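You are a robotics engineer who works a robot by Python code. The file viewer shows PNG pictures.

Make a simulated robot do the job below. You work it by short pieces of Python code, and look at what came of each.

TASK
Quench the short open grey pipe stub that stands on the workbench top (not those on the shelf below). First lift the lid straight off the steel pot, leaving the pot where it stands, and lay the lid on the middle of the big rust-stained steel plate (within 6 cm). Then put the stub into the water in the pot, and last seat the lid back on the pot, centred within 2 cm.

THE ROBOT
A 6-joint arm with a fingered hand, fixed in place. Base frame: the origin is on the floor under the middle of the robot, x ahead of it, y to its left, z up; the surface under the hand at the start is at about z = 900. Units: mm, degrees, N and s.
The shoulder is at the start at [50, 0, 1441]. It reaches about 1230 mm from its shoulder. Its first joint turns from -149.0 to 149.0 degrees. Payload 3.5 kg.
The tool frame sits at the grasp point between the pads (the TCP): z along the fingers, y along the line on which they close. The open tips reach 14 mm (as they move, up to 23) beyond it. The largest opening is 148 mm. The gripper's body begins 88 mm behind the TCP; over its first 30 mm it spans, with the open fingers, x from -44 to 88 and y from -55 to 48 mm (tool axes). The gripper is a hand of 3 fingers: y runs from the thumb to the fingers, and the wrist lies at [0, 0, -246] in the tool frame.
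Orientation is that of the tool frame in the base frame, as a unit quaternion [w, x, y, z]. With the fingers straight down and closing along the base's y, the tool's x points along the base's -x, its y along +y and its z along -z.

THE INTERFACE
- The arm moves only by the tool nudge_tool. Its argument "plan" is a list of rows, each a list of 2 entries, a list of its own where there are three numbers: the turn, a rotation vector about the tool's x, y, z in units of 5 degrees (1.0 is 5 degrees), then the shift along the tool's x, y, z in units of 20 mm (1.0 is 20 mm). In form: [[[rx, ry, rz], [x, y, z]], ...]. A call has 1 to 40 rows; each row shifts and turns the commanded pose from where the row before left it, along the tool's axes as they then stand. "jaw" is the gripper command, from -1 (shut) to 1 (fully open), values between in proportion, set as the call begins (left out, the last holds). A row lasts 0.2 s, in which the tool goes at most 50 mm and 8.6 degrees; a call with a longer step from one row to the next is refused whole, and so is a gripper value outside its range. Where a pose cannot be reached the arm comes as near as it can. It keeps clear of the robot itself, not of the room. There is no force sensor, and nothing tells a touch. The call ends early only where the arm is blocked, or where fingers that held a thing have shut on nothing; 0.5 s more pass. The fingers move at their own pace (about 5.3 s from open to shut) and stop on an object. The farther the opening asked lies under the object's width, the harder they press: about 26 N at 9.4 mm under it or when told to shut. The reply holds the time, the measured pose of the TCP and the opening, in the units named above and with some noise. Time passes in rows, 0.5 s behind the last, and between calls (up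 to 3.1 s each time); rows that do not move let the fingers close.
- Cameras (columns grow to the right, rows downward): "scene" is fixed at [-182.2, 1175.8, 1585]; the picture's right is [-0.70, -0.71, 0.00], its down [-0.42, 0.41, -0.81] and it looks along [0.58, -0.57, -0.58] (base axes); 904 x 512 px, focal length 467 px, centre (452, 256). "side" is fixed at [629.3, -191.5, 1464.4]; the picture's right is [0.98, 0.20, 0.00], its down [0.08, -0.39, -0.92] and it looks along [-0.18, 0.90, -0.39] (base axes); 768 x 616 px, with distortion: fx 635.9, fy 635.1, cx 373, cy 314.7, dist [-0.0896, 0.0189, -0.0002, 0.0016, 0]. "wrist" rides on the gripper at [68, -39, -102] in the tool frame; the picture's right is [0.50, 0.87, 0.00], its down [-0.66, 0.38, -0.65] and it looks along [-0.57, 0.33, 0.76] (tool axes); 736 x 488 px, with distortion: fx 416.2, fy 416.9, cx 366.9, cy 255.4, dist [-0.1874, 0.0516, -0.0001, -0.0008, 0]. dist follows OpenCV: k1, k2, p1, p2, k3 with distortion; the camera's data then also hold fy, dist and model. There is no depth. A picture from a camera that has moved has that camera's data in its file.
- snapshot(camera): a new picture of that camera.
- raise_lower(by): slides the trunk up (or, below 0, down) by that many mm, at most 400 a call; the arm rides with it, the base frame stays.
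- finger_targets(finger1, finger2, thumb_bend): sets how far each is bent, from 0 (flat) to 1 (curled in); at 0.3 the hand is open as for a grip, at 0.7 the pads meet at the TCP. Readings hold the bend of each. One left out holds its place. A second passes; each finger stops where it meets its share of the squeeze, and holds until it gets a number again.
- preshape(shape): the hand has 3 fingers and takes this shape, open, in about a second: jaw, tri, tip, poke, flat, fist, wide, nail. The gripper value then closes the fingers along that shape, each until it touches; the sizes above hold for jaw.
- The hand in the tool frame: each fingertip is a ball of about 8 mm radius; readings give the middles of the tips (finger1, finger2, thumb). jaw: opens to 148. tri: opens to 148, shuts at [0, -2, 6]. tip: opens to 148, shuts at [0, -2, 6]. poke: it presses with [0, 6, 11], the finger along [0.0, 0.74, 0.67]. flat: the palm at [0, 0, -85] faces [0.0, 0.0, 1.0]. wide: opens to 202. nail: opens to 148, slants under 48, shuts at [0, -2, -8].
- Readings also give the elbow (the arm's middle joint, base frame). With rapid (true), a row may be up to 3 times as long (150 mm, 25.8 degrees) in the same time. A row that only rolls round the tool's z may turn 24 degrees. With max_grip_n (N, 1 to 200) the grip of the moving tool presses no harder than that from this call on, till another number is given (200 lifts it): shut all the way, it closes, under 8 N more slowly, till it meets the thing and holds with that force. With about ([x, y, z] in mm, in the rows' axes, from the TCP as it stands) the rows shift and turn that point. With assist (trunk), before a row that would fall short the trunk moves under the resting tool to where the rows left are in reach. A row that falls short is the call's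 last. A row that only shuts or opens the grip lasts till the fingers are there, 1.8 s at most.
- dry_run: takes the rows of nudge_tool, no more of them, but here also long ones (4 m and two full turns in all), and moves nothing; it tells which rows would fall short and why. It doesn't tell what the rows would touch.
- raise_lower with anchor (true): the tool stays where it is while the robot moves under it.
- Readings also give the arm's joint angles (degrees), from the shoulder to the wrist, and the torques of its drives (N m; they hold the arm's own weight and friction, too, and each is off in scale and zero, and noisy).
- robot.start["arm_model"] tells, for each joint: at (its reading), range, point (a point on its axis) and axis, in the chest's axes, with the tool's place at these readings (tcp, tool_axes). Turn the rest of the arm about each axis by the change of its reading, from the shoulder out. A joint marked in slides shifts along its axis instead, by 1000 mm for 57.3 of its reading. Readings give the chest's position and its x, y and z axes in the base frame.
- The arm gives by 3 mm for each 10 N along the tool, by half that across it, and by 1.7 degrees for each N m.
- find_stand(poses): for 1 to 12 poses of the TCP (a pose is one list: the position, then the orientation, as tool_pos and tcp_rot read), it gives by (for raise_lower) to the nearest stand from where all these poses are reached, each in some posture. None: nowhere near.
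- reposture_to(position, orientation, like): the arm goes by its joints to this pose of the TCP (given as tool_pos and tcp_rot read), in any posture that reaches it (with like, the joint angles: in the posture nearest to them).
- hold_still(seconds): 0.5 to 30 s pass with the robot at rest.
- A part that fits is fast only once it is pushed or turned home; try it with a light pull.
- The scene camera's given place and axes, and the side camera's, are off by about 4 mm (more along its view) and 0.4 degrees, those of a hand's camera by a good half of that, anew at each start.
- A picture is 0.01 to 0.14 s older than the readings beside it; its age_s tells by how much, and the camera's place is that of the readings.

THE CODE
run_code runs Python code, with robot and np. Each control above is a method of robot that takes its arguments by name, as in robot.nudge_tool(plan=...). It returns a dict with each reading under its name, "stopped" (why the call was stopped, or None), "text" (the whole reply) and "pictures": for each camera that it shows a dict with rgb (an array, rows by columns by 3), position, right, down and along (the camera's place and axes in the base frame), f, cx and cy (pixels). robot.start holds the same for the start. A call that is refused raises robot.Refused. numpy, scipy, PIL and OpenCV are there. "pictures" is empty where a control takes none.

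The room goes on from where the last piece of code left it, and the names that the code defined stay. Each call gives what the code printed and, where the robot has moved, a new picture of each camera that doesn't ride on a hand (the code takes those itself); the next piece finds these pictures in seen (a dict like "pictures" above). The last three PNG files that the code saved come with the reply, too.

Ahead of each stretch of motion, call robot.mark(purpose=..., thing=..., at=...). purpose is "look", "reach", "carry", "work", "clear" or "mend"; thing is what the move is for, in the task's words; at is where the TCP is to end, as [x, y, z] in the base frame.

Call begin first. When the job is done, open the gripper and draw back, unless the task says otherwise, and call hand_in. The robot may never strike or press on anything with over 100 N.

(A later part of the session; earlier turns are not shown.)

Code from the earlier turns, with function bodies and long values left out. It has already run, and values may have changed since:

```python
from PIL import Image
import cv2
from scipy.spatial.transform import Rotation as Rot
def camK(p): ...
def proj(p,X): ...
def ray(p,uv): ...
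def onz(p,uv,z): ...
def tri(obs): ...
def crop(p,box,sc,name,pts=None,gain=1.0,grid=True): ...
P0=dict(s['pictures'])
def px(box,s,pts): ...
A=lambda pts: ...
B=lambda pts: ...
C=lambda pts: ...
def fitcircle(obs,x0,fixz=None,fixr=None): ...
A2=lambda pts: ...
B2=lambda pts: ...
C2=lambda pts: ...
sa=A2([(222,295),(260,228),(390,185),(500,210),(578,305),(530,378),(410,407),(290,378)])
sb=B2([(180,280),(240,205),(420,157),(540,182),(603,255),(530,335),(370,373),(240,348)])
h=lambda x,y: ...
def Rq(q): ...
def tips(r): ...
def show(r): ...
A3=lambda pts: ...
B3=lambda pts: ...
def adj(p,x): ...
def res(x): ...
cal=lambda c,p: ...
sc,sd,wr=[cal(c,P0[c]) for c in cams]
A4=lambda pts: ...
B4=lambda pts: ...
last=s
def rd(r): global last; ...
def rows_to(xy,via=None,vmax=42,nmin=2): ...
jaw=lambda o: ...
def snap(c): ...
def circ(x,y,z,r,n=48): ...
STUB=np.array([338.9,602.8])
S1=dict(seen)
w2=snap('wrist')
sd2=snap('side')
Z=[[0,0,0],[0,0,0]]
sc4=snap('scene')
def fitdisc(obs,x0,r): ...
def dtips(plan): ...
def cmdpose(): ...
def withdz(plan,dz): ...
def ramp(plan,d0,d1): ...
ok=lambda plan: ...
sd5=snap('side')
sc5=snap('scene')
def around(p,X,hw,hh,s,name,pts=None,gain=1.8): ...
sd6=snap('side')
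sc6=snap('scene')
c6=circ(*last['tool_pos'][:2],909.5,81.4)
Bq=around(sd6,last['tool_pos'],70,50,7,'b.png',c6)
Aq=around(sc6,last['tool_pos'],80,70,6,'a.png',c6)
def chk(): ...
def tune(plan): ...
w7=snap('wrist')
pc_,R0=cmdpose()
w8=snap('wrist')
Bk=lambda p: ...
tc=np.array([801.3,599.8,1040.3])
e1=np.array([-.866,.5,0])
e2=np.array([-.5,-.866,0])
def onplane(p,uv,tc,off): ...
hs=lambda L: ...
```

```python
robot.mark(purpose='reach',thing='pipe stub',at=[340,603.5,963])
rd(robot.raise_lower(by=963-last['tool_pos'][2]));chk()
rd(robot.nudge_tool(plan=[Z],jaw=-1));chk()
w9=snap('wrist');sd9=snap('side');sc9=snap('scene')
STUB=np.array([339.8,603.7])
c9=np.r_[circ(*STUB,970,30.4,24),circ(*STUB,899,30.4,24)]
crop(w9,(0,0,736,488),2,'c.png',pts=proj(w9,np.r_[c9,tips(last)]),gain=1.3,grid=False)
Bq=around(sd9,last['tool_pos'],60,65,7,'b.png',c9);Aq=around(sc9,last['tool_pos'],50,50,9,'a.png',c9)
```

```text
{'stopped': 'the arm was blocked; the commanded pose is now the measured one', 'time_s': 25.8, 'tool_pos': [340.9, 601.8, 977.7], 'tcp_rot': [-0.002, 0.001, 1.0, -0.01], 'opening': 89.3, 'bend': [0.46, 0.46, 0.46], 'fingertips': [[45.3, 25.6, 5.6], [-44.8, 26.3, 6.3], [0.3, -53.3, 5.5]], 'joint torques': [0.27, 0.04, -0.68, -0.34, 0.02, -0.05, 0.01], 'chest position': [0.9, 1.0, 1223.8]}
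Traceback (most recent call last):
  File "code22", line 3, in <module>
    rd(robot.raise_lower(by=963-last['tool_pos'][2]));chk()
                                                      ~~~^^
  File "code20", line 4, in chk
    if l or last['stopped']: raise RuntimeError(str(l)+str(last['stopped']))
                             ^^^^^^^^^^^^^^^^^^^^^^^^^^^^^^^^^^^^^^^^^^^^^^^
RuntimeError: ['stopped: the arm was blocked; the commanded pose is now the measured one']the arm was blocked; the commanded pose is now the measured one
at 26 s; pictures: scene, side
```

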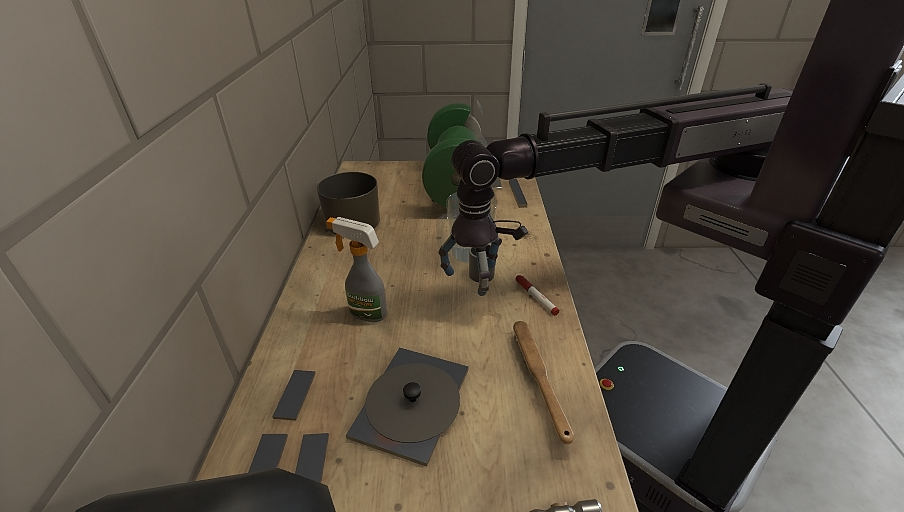

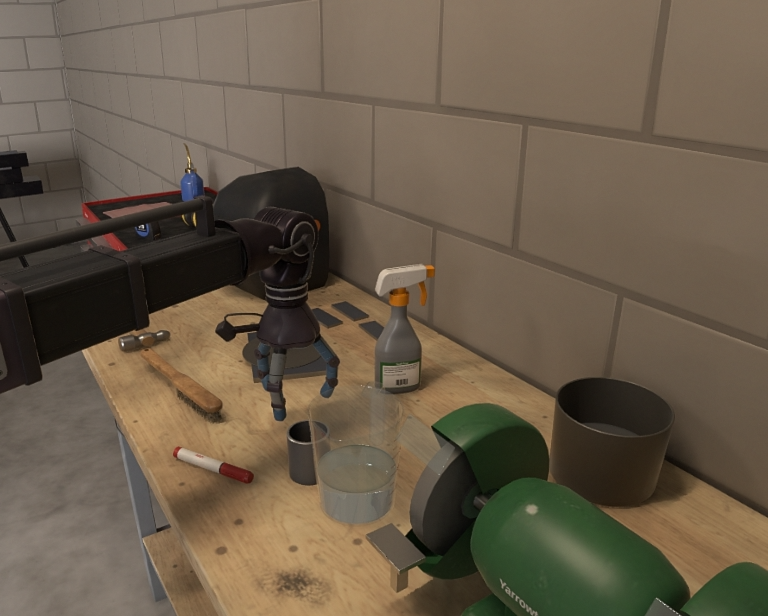

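```python
print(last['text'])
w9=snap('wrist');sd9=snap('side');sc9=snap('scene')
c9=np.r_[circ(*STUB,970,30.4,24),circ(*STUB,899,30.4,24)]
crop(w9,(0,0,736,488),2,'c.png',pts=proj(w9,np.r_[c9,tips(last)]),gain=1.3,grid=False)
crop(sd9,(250,350,420,530),6,'b.png',gain=1.5);crop(sc9,(425,180,525,320),8,'a.png',gain=1.5)
```

```text
time_s: 25.8
tool_pos: [340.9, 601.8, 977.7]
tcp_rot: [-0.002, 0.001, 1.0, -0.01]
opening: 89.3
shape: jaw
bend: [0.46, 0.46, 0.46]
fingertips: [[45.3, 25.6, 5.6], [-44.8, 26.3, 6.3], [0.3, -53.3, 5.5]]
joint angles: [-64.4, 0.0, 6.1, 7.2, -0.4, -91.2, -25.5]
joint torques: [0.27, 0.04, -0.68, -0.34, 0.02, -0.05, 0.01]
elbow: [297.2, 514.4, 1223.9]
trunk travel left (down, up): [-739.0, 231.0]
chest position: [0.9, 1.0, 1223.8]
chest axes: [[1.0, 0.0, -0.0002], [0.0, 1.0, -0.0005], [0.0002, 0.0005, 1.0]]
stopped: the arm was blocked; the commanded pose is now the measured one
at 26 s; pictures: c.png, b.png, a.png
```

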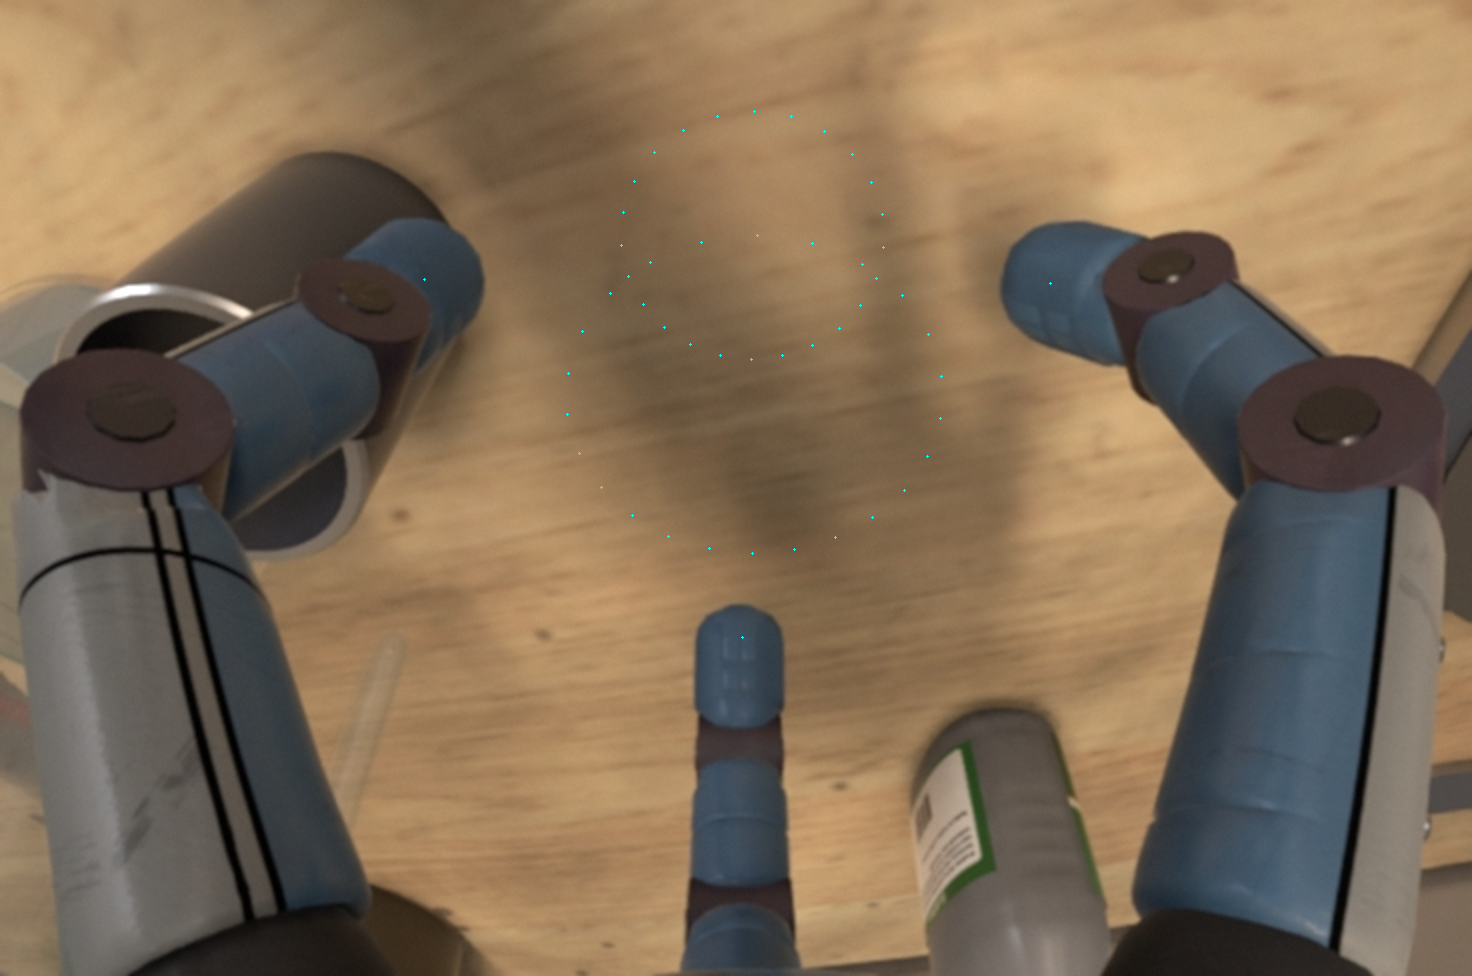

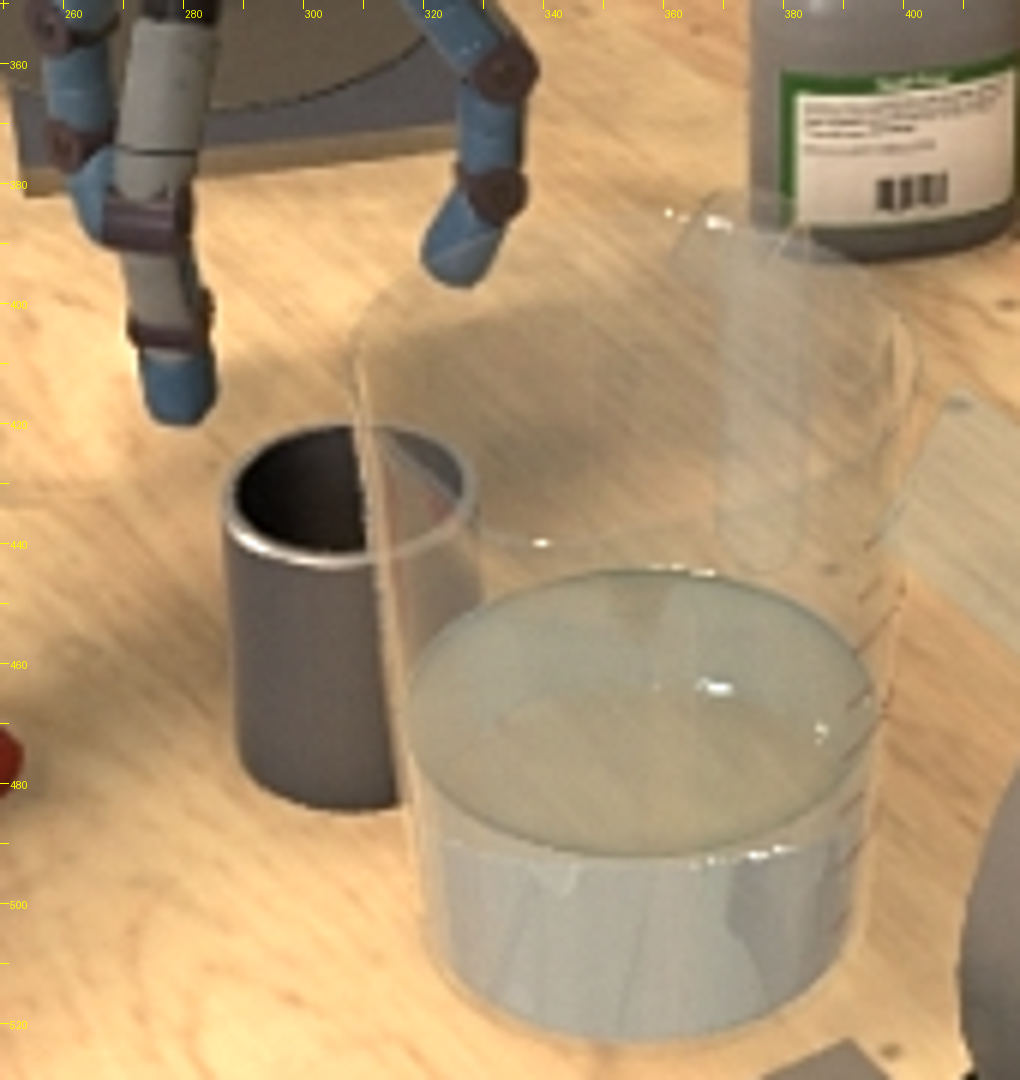

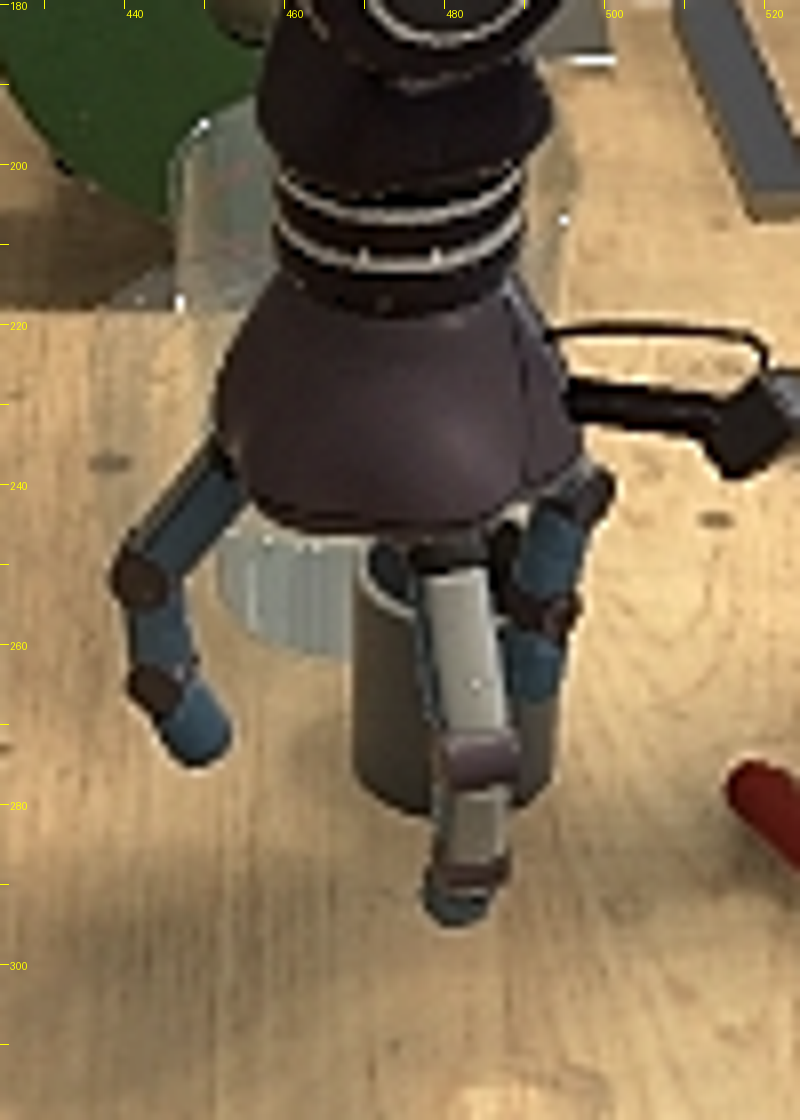

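```python
B9=lambda p:px((250,350),6,p);A9=lambda p:px((425,180),8,p)
wo=hs([(55,360),(85,305),(150,283),(215,293),(368,460),(350,525),(285,560),(250,557)])
so=B9([(221,503),(250,448),(340,420),(265,556),(340,571)])
print('top outer',fitcircle([(w9,wo),(sd9,so)],[385,525,970,30.4]))
print('top outer fix',fitcircle([(w9,wo),(sd9,so)],[385,525,970,30.4],fixz=969.5,fixr=30.4))
print('top wrist only',fitcircle([(w9,wo)],[385,525,970,30.4],fixz=969.5,fixr=30.4))
print('base',fitcircle([(w9,hs([(290,160),(335,151),(390,168),(430,200)])),(sd9,B9([(240,760),(280,798),(345,814),(395,808)])),(sc9,A9([(357,775),(385,802),(425,814),(525,803),(550,780)]))],[385,525,899,30.4],fixz=899.5,fixr=30.2))
jt_sd=B9([(347,370),(380,295),(480,238),(580,217),(820,250),(890,300),(922,360),(890,440),(700,525),(545,543),(450,510)])
jt_sc=A4([(253,750),(283,705),(360,668),(409,661),(600,787),(511,829),(451,836),(300,812)])
print('jug top',fitcircle([(sd9,jt_sd),(sc,jt_sc)],[470,470,1045,58]))
jw_sd=B9([(408,710),(470,618),(640,568),(790,602),(875,700),(810,805),(640,857),(480,810)])
print('jug water',fitcircle([(sd9,jw_sd)],[470,470,955,52],fixz=955))
print('jug base',fitcircle([(sd9,B9([(430,940),(500,1010),(640,1042),(780,1005),(860,920)]))],[470,470,899,50],fixz=899))
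print('handle low',tri([(w9,h(393,640)),(sd9,B9([(760,565)])[0])]),tri([(w8,h(413,555)),(sd9,B9([(760,565)])[0])]))
print('handle top',tri([(sd9,B9([(760,195)])[0]),(sc,A4([(205,858)])[0])]))
d=np.abs(sd9['rgb'].astype(int)-P0['side']['rgb']).sum(2)
Image.fromarray(np.clip(d*2,0,255).astype(np.uint8)).save('a.png')
```

```text
top outer (array([391.99, 520.17, 968.78,  30.37]), np.float64(0.9553453248127985))
top outer fix (array([391.47, 520.37, 970.  ,  30.4 ]), np.float64(1.086712958383632))
top wrist only (array([391.53, 520.43, 970.  ,  30.4 ]), np.float64(0.7821558629794012))
base (array([392.35, 519.97, 899.  ,  30.4 ]), np.float64(0.9567566085681029))
jug top (array([ 469.01,  468.05, 1044.01,   61.06]), np.float64(0.9780476993613614))
jug water (array([469.17, 472.19, 954.99,  50.68]), np.float64(0.3911248474488828))
jug base (array([467.11, 477.69, 899.03,  50.02]), np.float64(0.1966471970599863))
handle low (array([477.69, 564.92, 930.86]), [1.5, 1.5]) (array([477.45, 564.32, 930.51]), [0.8, 0.8])
handle top (array([ 479.63,  563.84, 1034.94]), [3.2, 3.2])
at 26 s; pictures: a.png
```

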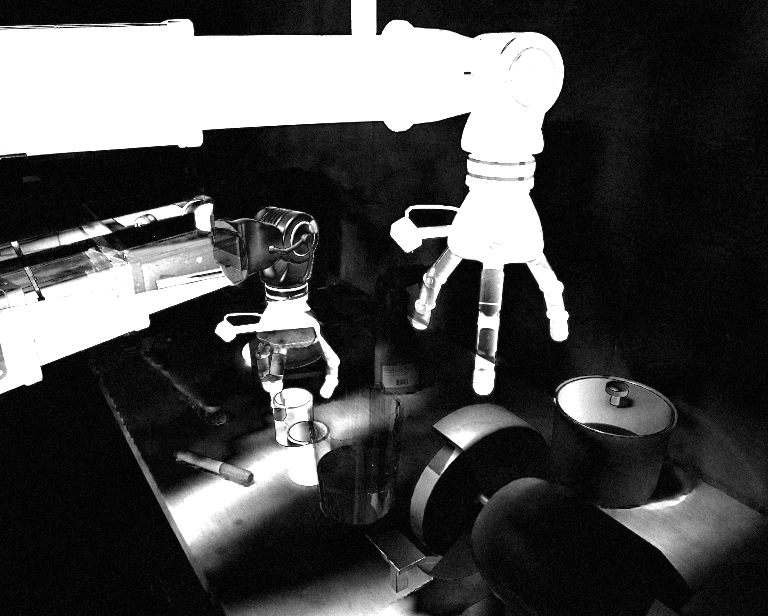

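```python
def avg(c,n=10):
    L=[snap(c) for _ in range(n)];p=dict(L[0]);p['rgb']=np.mean([l['rgb'] for l in L],axis=0);return p
sdA=avg('side');wA=avg('wrist');scB=avg('scene')
scA=dict(sc);scA['rgb']=np.mean([sc['rgb'],S1['scene']['rgb'],sc4['rgb']],axis=0)
def enh(p,k=3,sig=6):
    q=dict(p);a=p['rgb'].astype(np.float32);b=cv2.GaussianBlur(a,(0,0),sig);q['rgb']=b+(a-b)*k;return q
crop(enh(sdA),(298,372,412,460),10,'a.png',gain=1.2)
crop(enh(scA,2),(430,180,506,226),15,'b.png',gain=1.3)
crop(enh(wr),(530,0,736,70),6,'c.png',gain=1.1)
```

```text
at 26 s; pictures: a.png, b.png, c.png
```

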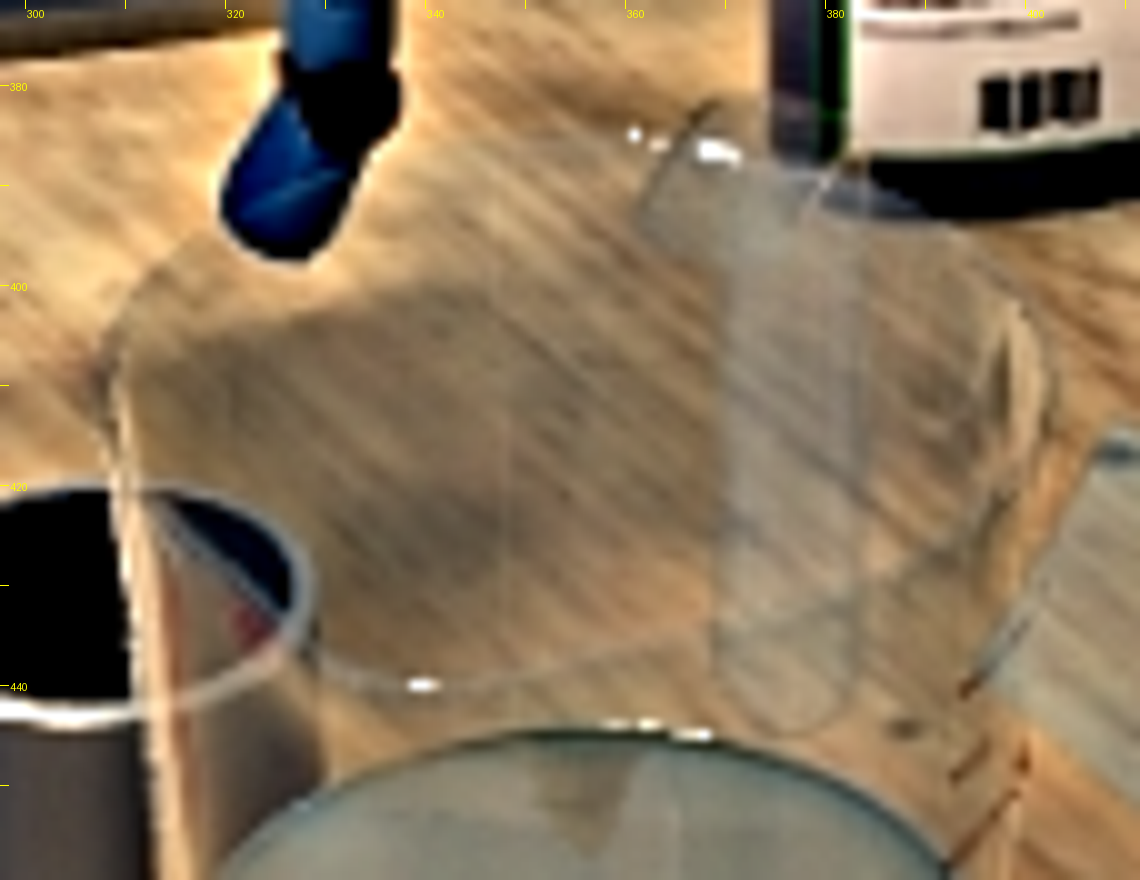

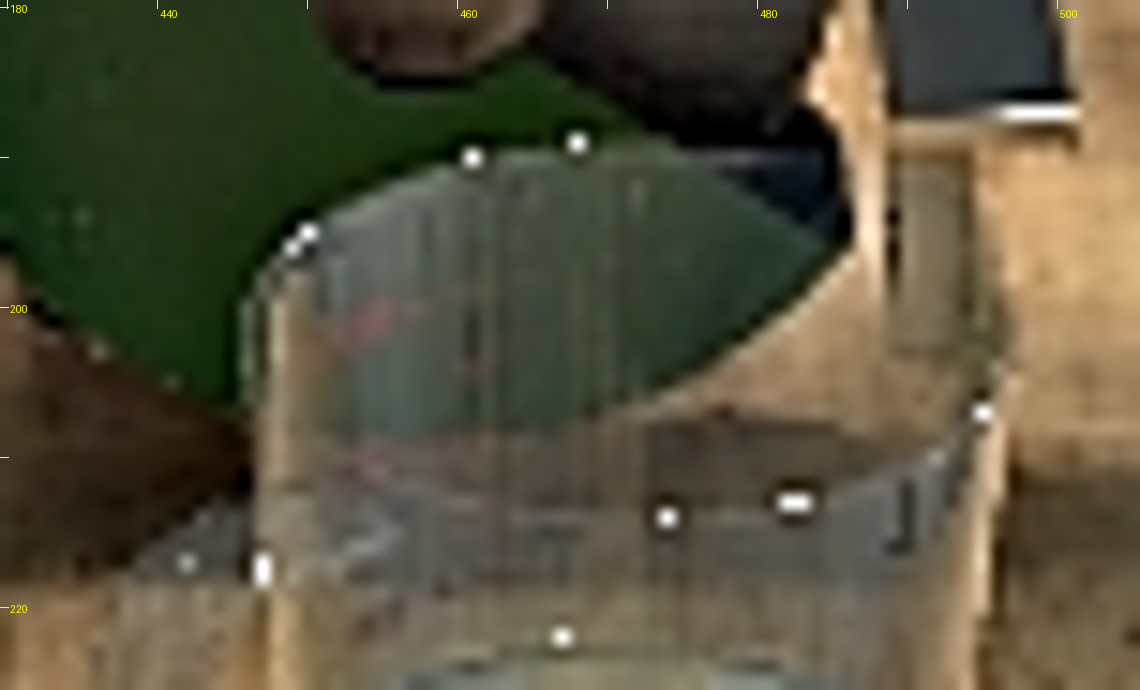

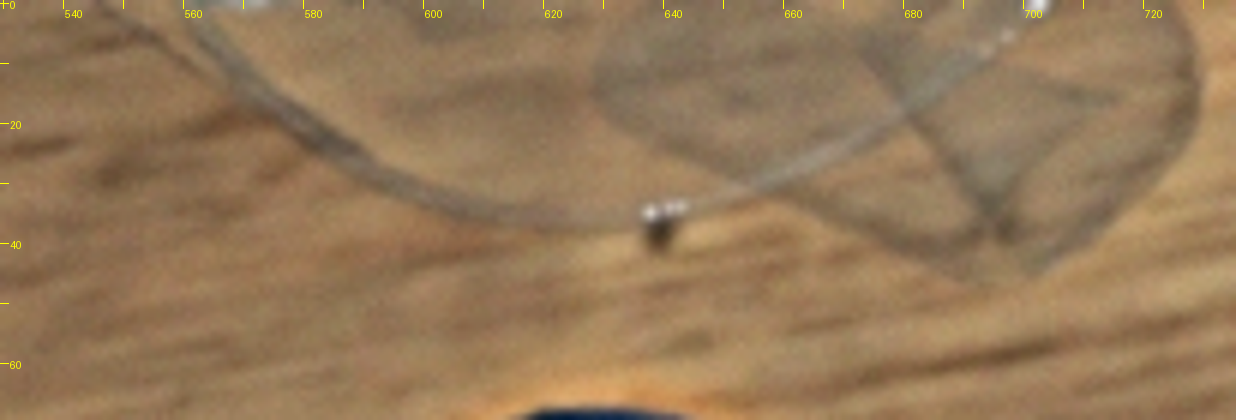

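```python
js=px((298,372),10,[(102,380),(130,305),(205,230),(260,203),(330,176),(520,137),(635,137),(715,150),(810,173),(920,215),(1010,285),(1053,390),(1020,490)])
jc=px((430,180),15,[(245,320),(292,247),(380,190),(472,158),(577,145),(760,155),(1008,330),(983,412),(935,458),(795,502),(667,517),(520,512),(420,490)])
jw=px((530,0),6,[(185,20),(250,95),(330,150),(450,203),(570,220),(665,210),(800,168),(900,112),(1000,42)])
J,e=fitcircle([(sdA,js),(scA,jc),(wr,jw)],[469.,470.,1044.,59.]);print(J,e)
print(fitcircle([(sdA,js),(scA,jc)],[469.,470.,1044.,59.]))
for q in px((530,0),6,[(985,285),(1195,130),(1170,0),(595,100)]):print('handle',onz(wr,q,1025),onz(wr,q,935))
tc=np.array([624.4,388.2,1194.8])
rings=np.r_[circ(*tc[:2],tc[2]+88,31,36),circ(*tc[:2],tc[2]+88,45,36)]
crop(sd,(430,200,560,300),9,'a.png',pts=proj(sd,rings),gain=2.2)
tc=np.array([232.5,868.3,1190.5])
rings=np.r_[circ(*tc[:2],tc[2]+88,45,36)]
crop(sd5,(235,125,315,185),12,'b.png',pts=proj(sd5,rings),gain=2.2)
```

```text
[ 469.25  470.87 1044.51   59.78] 0.38811278069287747
(array([ 469.04,  470.73, 1044.63,   59.46]), np.float64(0.3665705393611137))
handle [ 489.77  565.24 1025.  ] [467.22 636.73 935.  ]
handle [ 466.6   571.15 1025.  ] [436.42 644.58 935.  ]
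handle [ 461.58  556.4  1025.  ] [429.73 624.97 935.  ]
handle [ 504.65  510.42 1025.  ] [487.   563.83 935.  ]
at 26 s; pictures: a.png, b.png
```

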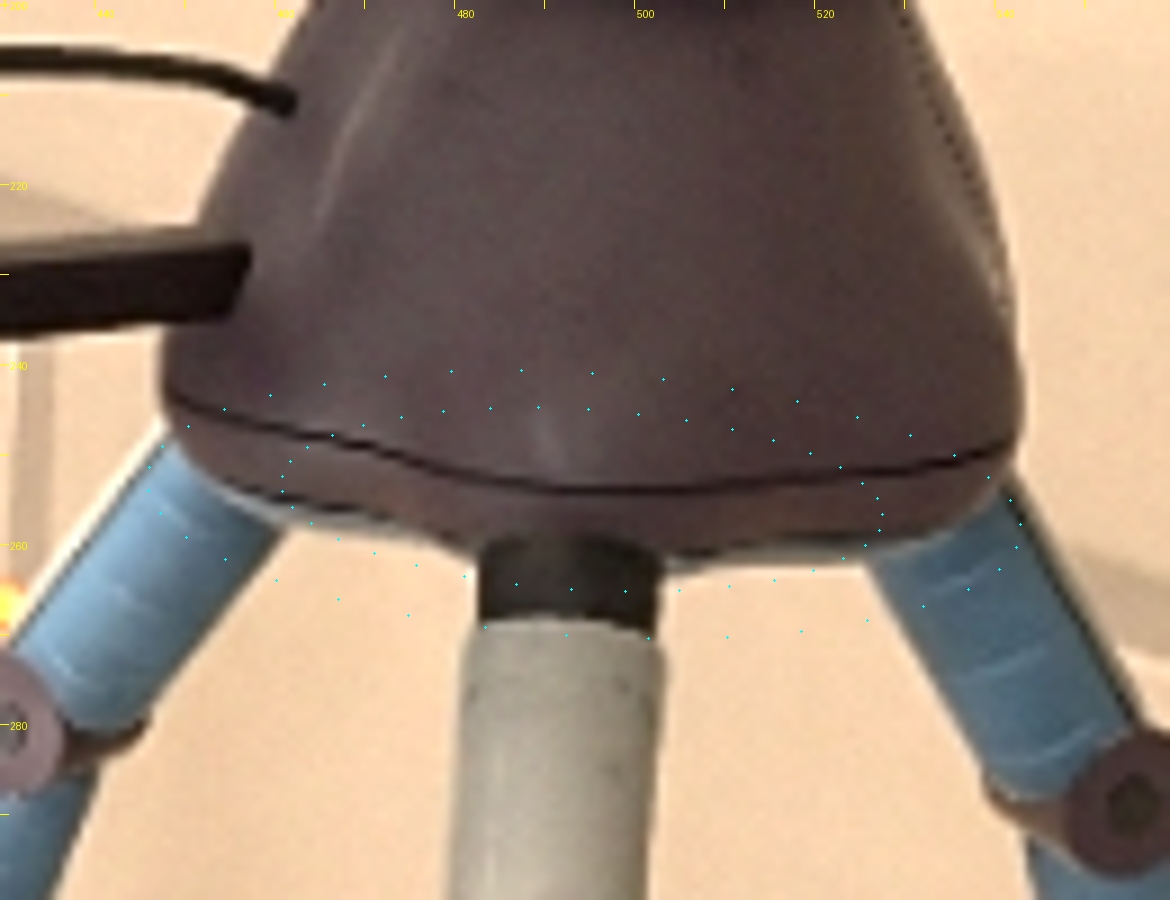

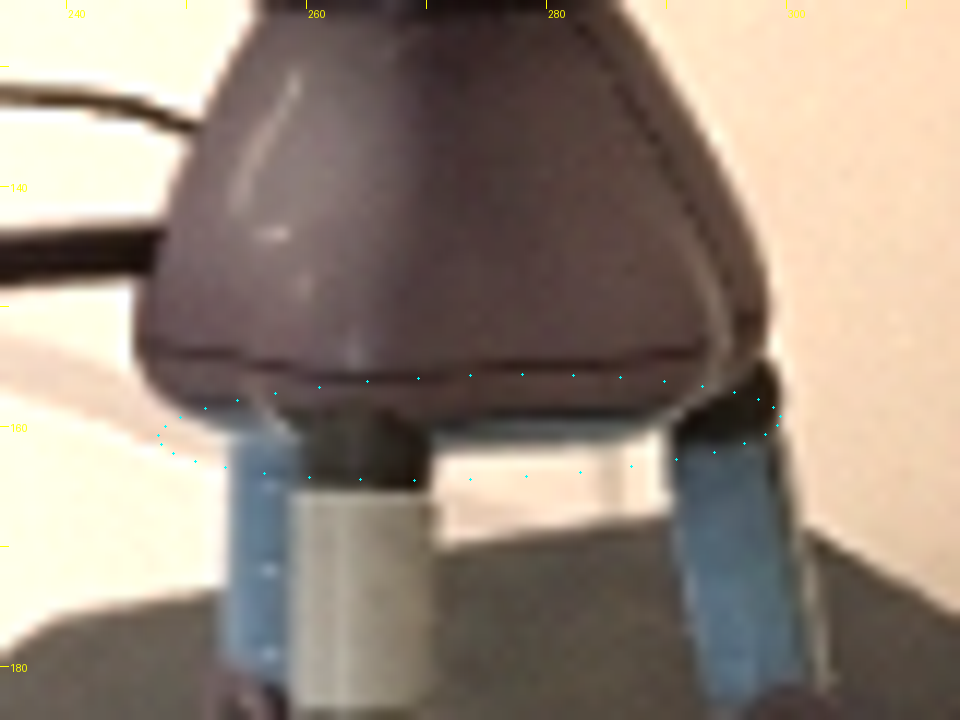

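```python
def rows2(xy,yaw=0,via=None,vmax=42):
    p,Rc=cmdpose();p0=p[:2];p1=np.array(xy,float)
    Rt=Rot.from_euler('z',yaw,degrees=True)*Rq([0,0,1,0]);rv=(Rc.inv()*Rt).as_rotvec()
    c=(p0+p1)/2 if via is None else 2*np.array(via,float)-(p0+p1)/2
    u=np.linspace(0,1,400)[:,None];Q=(1-u)**2*p0+2*u*(1-u)*c+u**2*p1
    S=np.r_[0,np.cumsum(np.linalg.norm(np.diff(Q,axis=0),axis=1))]
    n=2
    while True:
        k=np.arange(n)+.5;w=np.sin(np.pi/2*np.clip(np.minimum(k,n-k)/4.5,0,1))**1.5;w=w/w.sum()*S[-1]
        if w.max()<=min(vmax,4+3.5*n):break
        n+=1
    ss=np.r_[0,np.cumsum(w)];W=np.c_[np.interp(ss,S,Q[:,0]),np.interp(ss,S,Q[:,1]),np.zeros(n+1)]
    rows=[];R=Rc
    for d,wi in zip(np.diff(W,axis=0),w/S[-1]):
        rows.append([(np.degrees(rv*wi)/5).tolist(),(R.inv().apply(d)/20).tolist()]);R=R*Rot.from_rotvec(rv*wi)
    print('from',p,'rows',n);return tune(rows)
STUB=np.array([391.8,520.2]);G=STUB+np.array([-2.0,1.0])
robot.mark(purpose='mend',thing='pipe stub',at=[*G.tolist(),965])
rd(robot.raise_lower(by=17));chk()
plan=rows2(G,yaw=-2,vmax=22);print(dtips(plan)[1])
rd(robot.nudge_tool(plan=plan,jaw=jaw(76)));chk()
w10=snap('wrist');sd10=snap('side');sc10=snap('scene')
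c9=np.r_[circ(*STUB,970,30.4,24),circ(*STUB,899,30.4,24),circ(*J,48)]
crop(w10,(0,0,736,488),2,'c.png',pts=proj(w10,c9),gain=1.3,grid=False)
crop(sd10,(250,330,420,510),6,'b.png',gain=1.5);crop(sc10,(425,170,525,310),8,'a.png',gain=1.5)
```

```text
{'stopped': None, 'time_s': 26.9, 'tool_pos': [339.6, 601.1, 994.5], 'tcp_rot': [-0.001, 0.001, 1.0, -0.006], 'opening': 89.3, 'bend': [0.46, 0.46, 0.46], 'fingertips': [[45.3, 25.6, 5.6], [-44.8, 26.3, 6.3], [-0.2, -52.1, 6.2]], 'joint torques': [-0.26, 0.06, -0.15, -0.11, -0.02, -0.06, 0.01], 'chest position': [-0.4, 0.9, 1240.2]}
from [340.1  600.88 995.03] rows 8
start -3.0 2.5 end -1.5 2.5
every row is in reach
fingertips at the last pose, as now bent (base frame): [[346.0, 549.0, 990.0], [436.0, 545.0, 990.0], [388.0, 469.0, 990.0]]
{'stopped': None, 'time_s': 28.8, 'tool_pos': [389.3, 520.3, 994.8], 'tcp_rot': [0.001, 0.017, 1.0, -0.001], 'opening': 76.4, 'bend': [0.49, 0.5, 0.49], 'fingertips': [[39.9, 23.3, 5.9], [-39.7, 23.4, 6.5], [0.5, -46.3, 5.4]], 'joint torques': [-0.3, 0.05, -0.21, -0.18, -0.1, -0.08, 0.04], 'chest position': [-0.3, -0.6, 1241.1]}
at 29 s; pictures: scene, side, c.png, b.png, a.png
```

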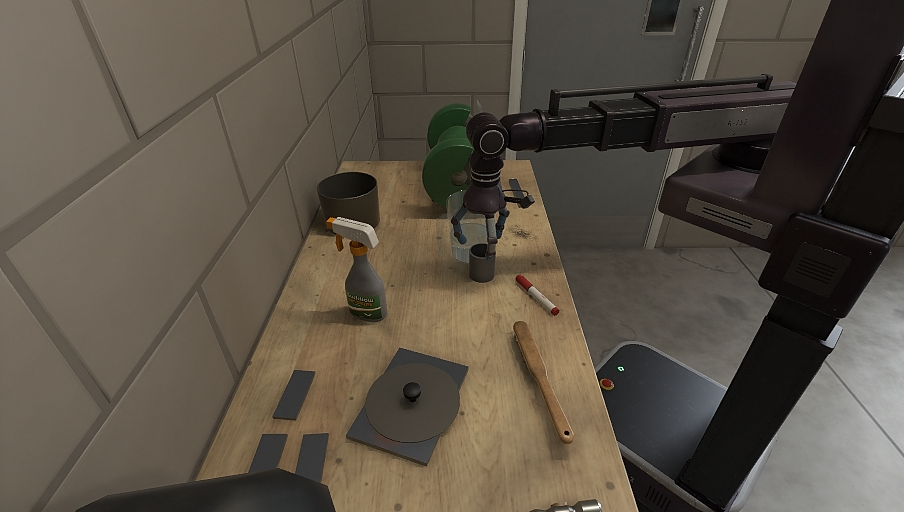

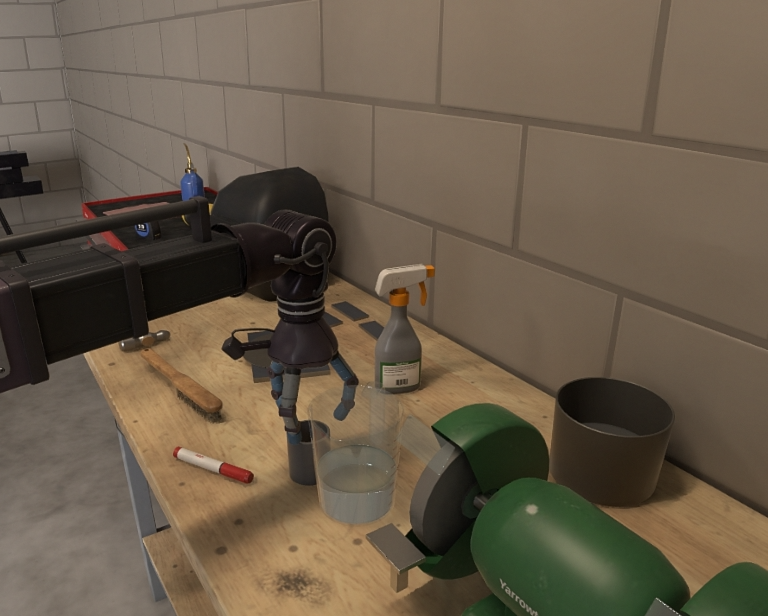

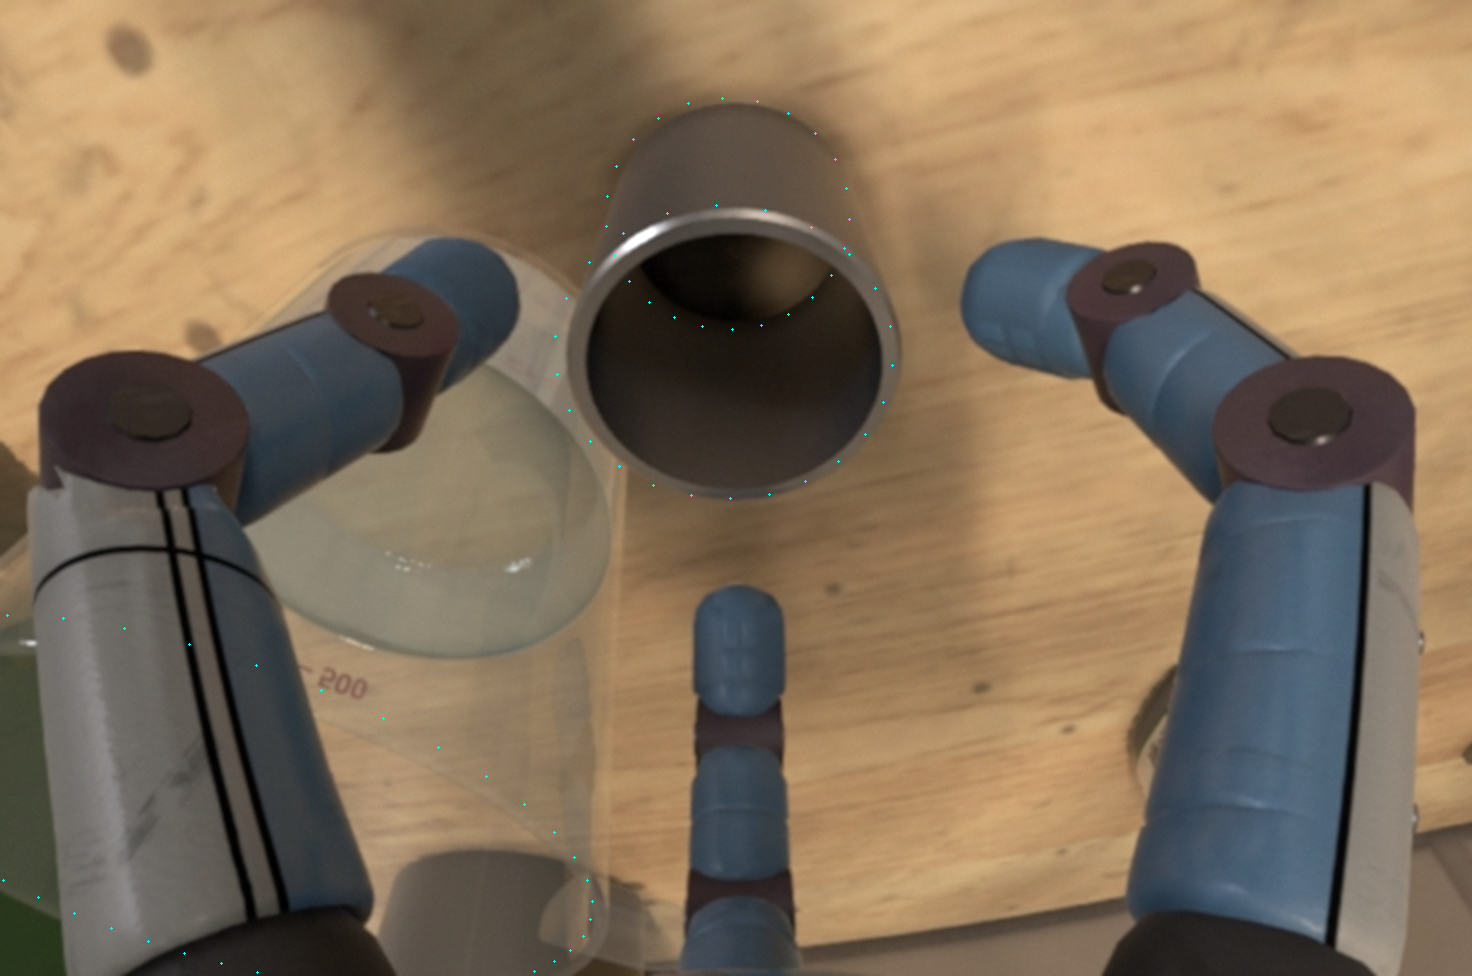

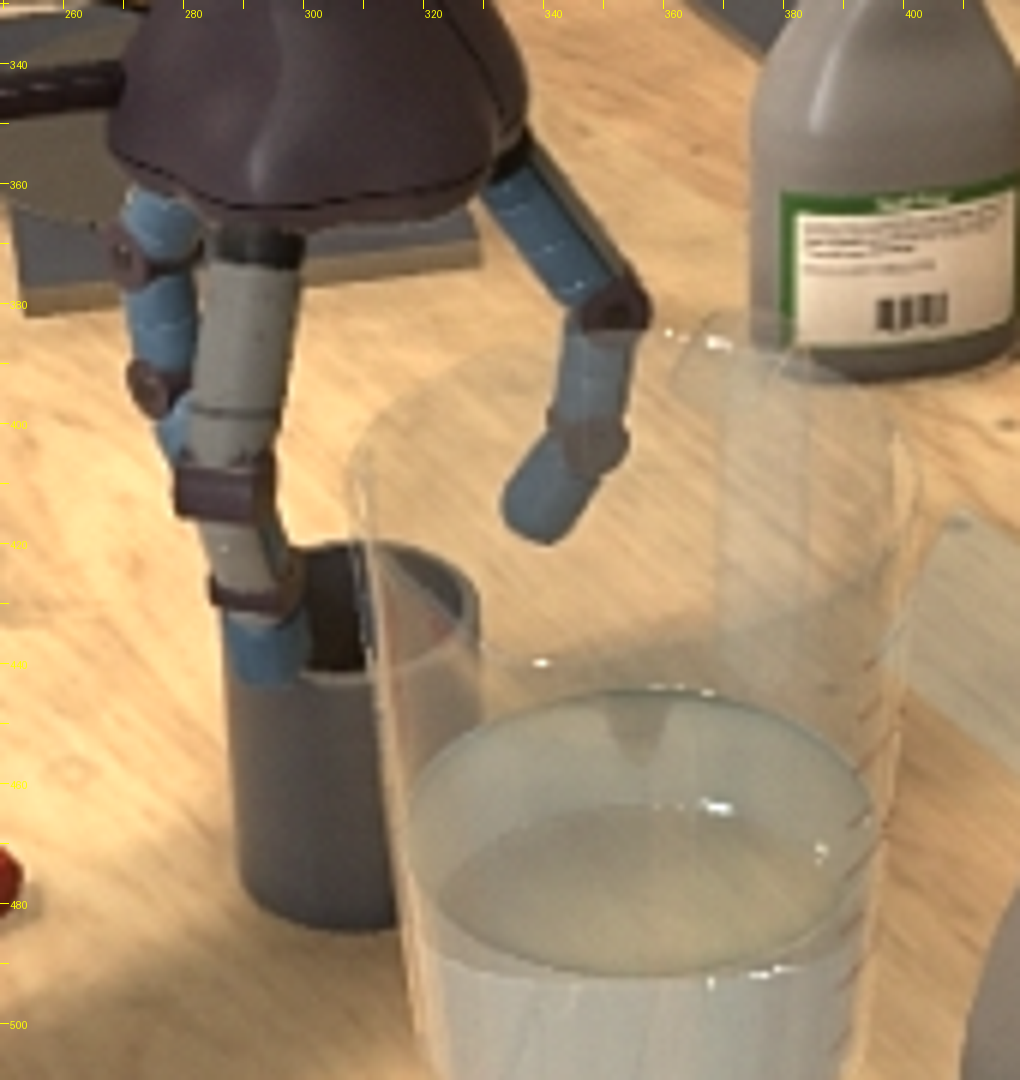

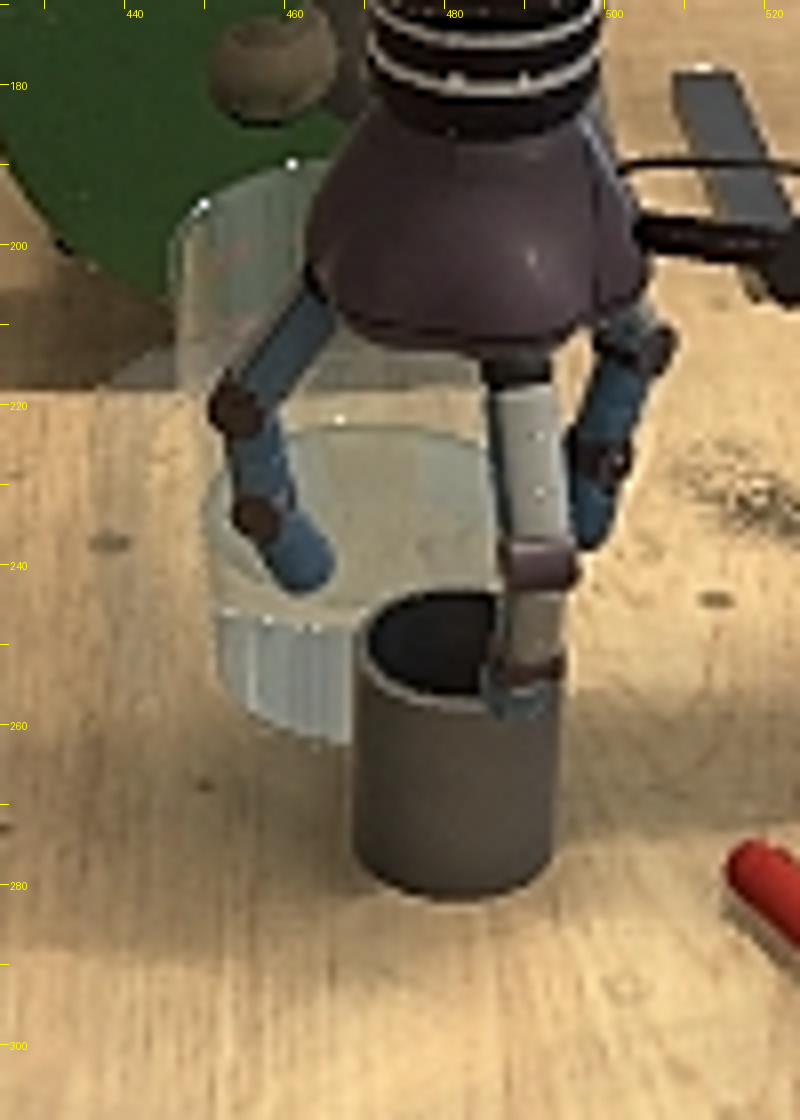

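```python
robot.mark(purpose='reach',thing='pipe stub',at=[*G.tolist(),964])
rd(robot.raise_lower(by=964-last['tool_pos'][2]));chk()
wpre=snap('wrist')
u,v=proj(wpre,[391.8,521,970])[0].round().astype(int);dark=wpre['rgb'][v-25:v+25,u-40:u+40].mean();print(dark)
assert dark<80
rd(robot.nudge_tool(plan=[Z],jaw=-1));chk()
w11=snap('wrist');sd11=snap('side');sc11=snap('scene')
crop(w11,(0,0,736,488),2,'c.png',pts=proj(w11,c9),gain=1.3,grid=False)
crop(sd11,(250,330,420,510),6,'b.png',gain=1.5);crop(sc11,(425,170,525,310),8,'a.png',gain=1.5)
```

```text
{'stopped': None, 'time_s': 29.7, 'tool_pos': [388.7, 520.0, 964.0], 'tcp_rot': [0.001, 0.017, 1.0, -0.001], 'opening': 76.4, 'bend': [0.49, 0.5, 0.49], 'fingertips': [[39.9, 23.3, 5.9], [-39.7, 23.4, 6.5], [0.5, -46.3, 5.4]], 'joint torques': [-0.09, 0.06, -0.07, -0.05, -0.02, -0.03, 0.0], 'chest position': [0.0, -0.8, 1210.3]}
25.346833333333333
{'stopped': None, 'time_s': 31.3, 'tool_pos': [388.7, 520.2, 964.5], 'tcp_rot': [0.001, 0.017, 1.0, -0.002], 'opening': 55.5, 'bend': [0.56, 0.55, 0.55], 'fingertips': [[28.6, 17.4, 5.2], [-31.5, 17.8, 5.1], [-0.2, -34.3, 5.1]], 'joint torques': [0.08, 0.06, -0.16, -0.12, 0.01, -0.04, 0.01], 'chest position': [0.1, -0.7, 1210.8]}
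at 31 s; pictures: scene, side, c.png, b.png, a.png
```

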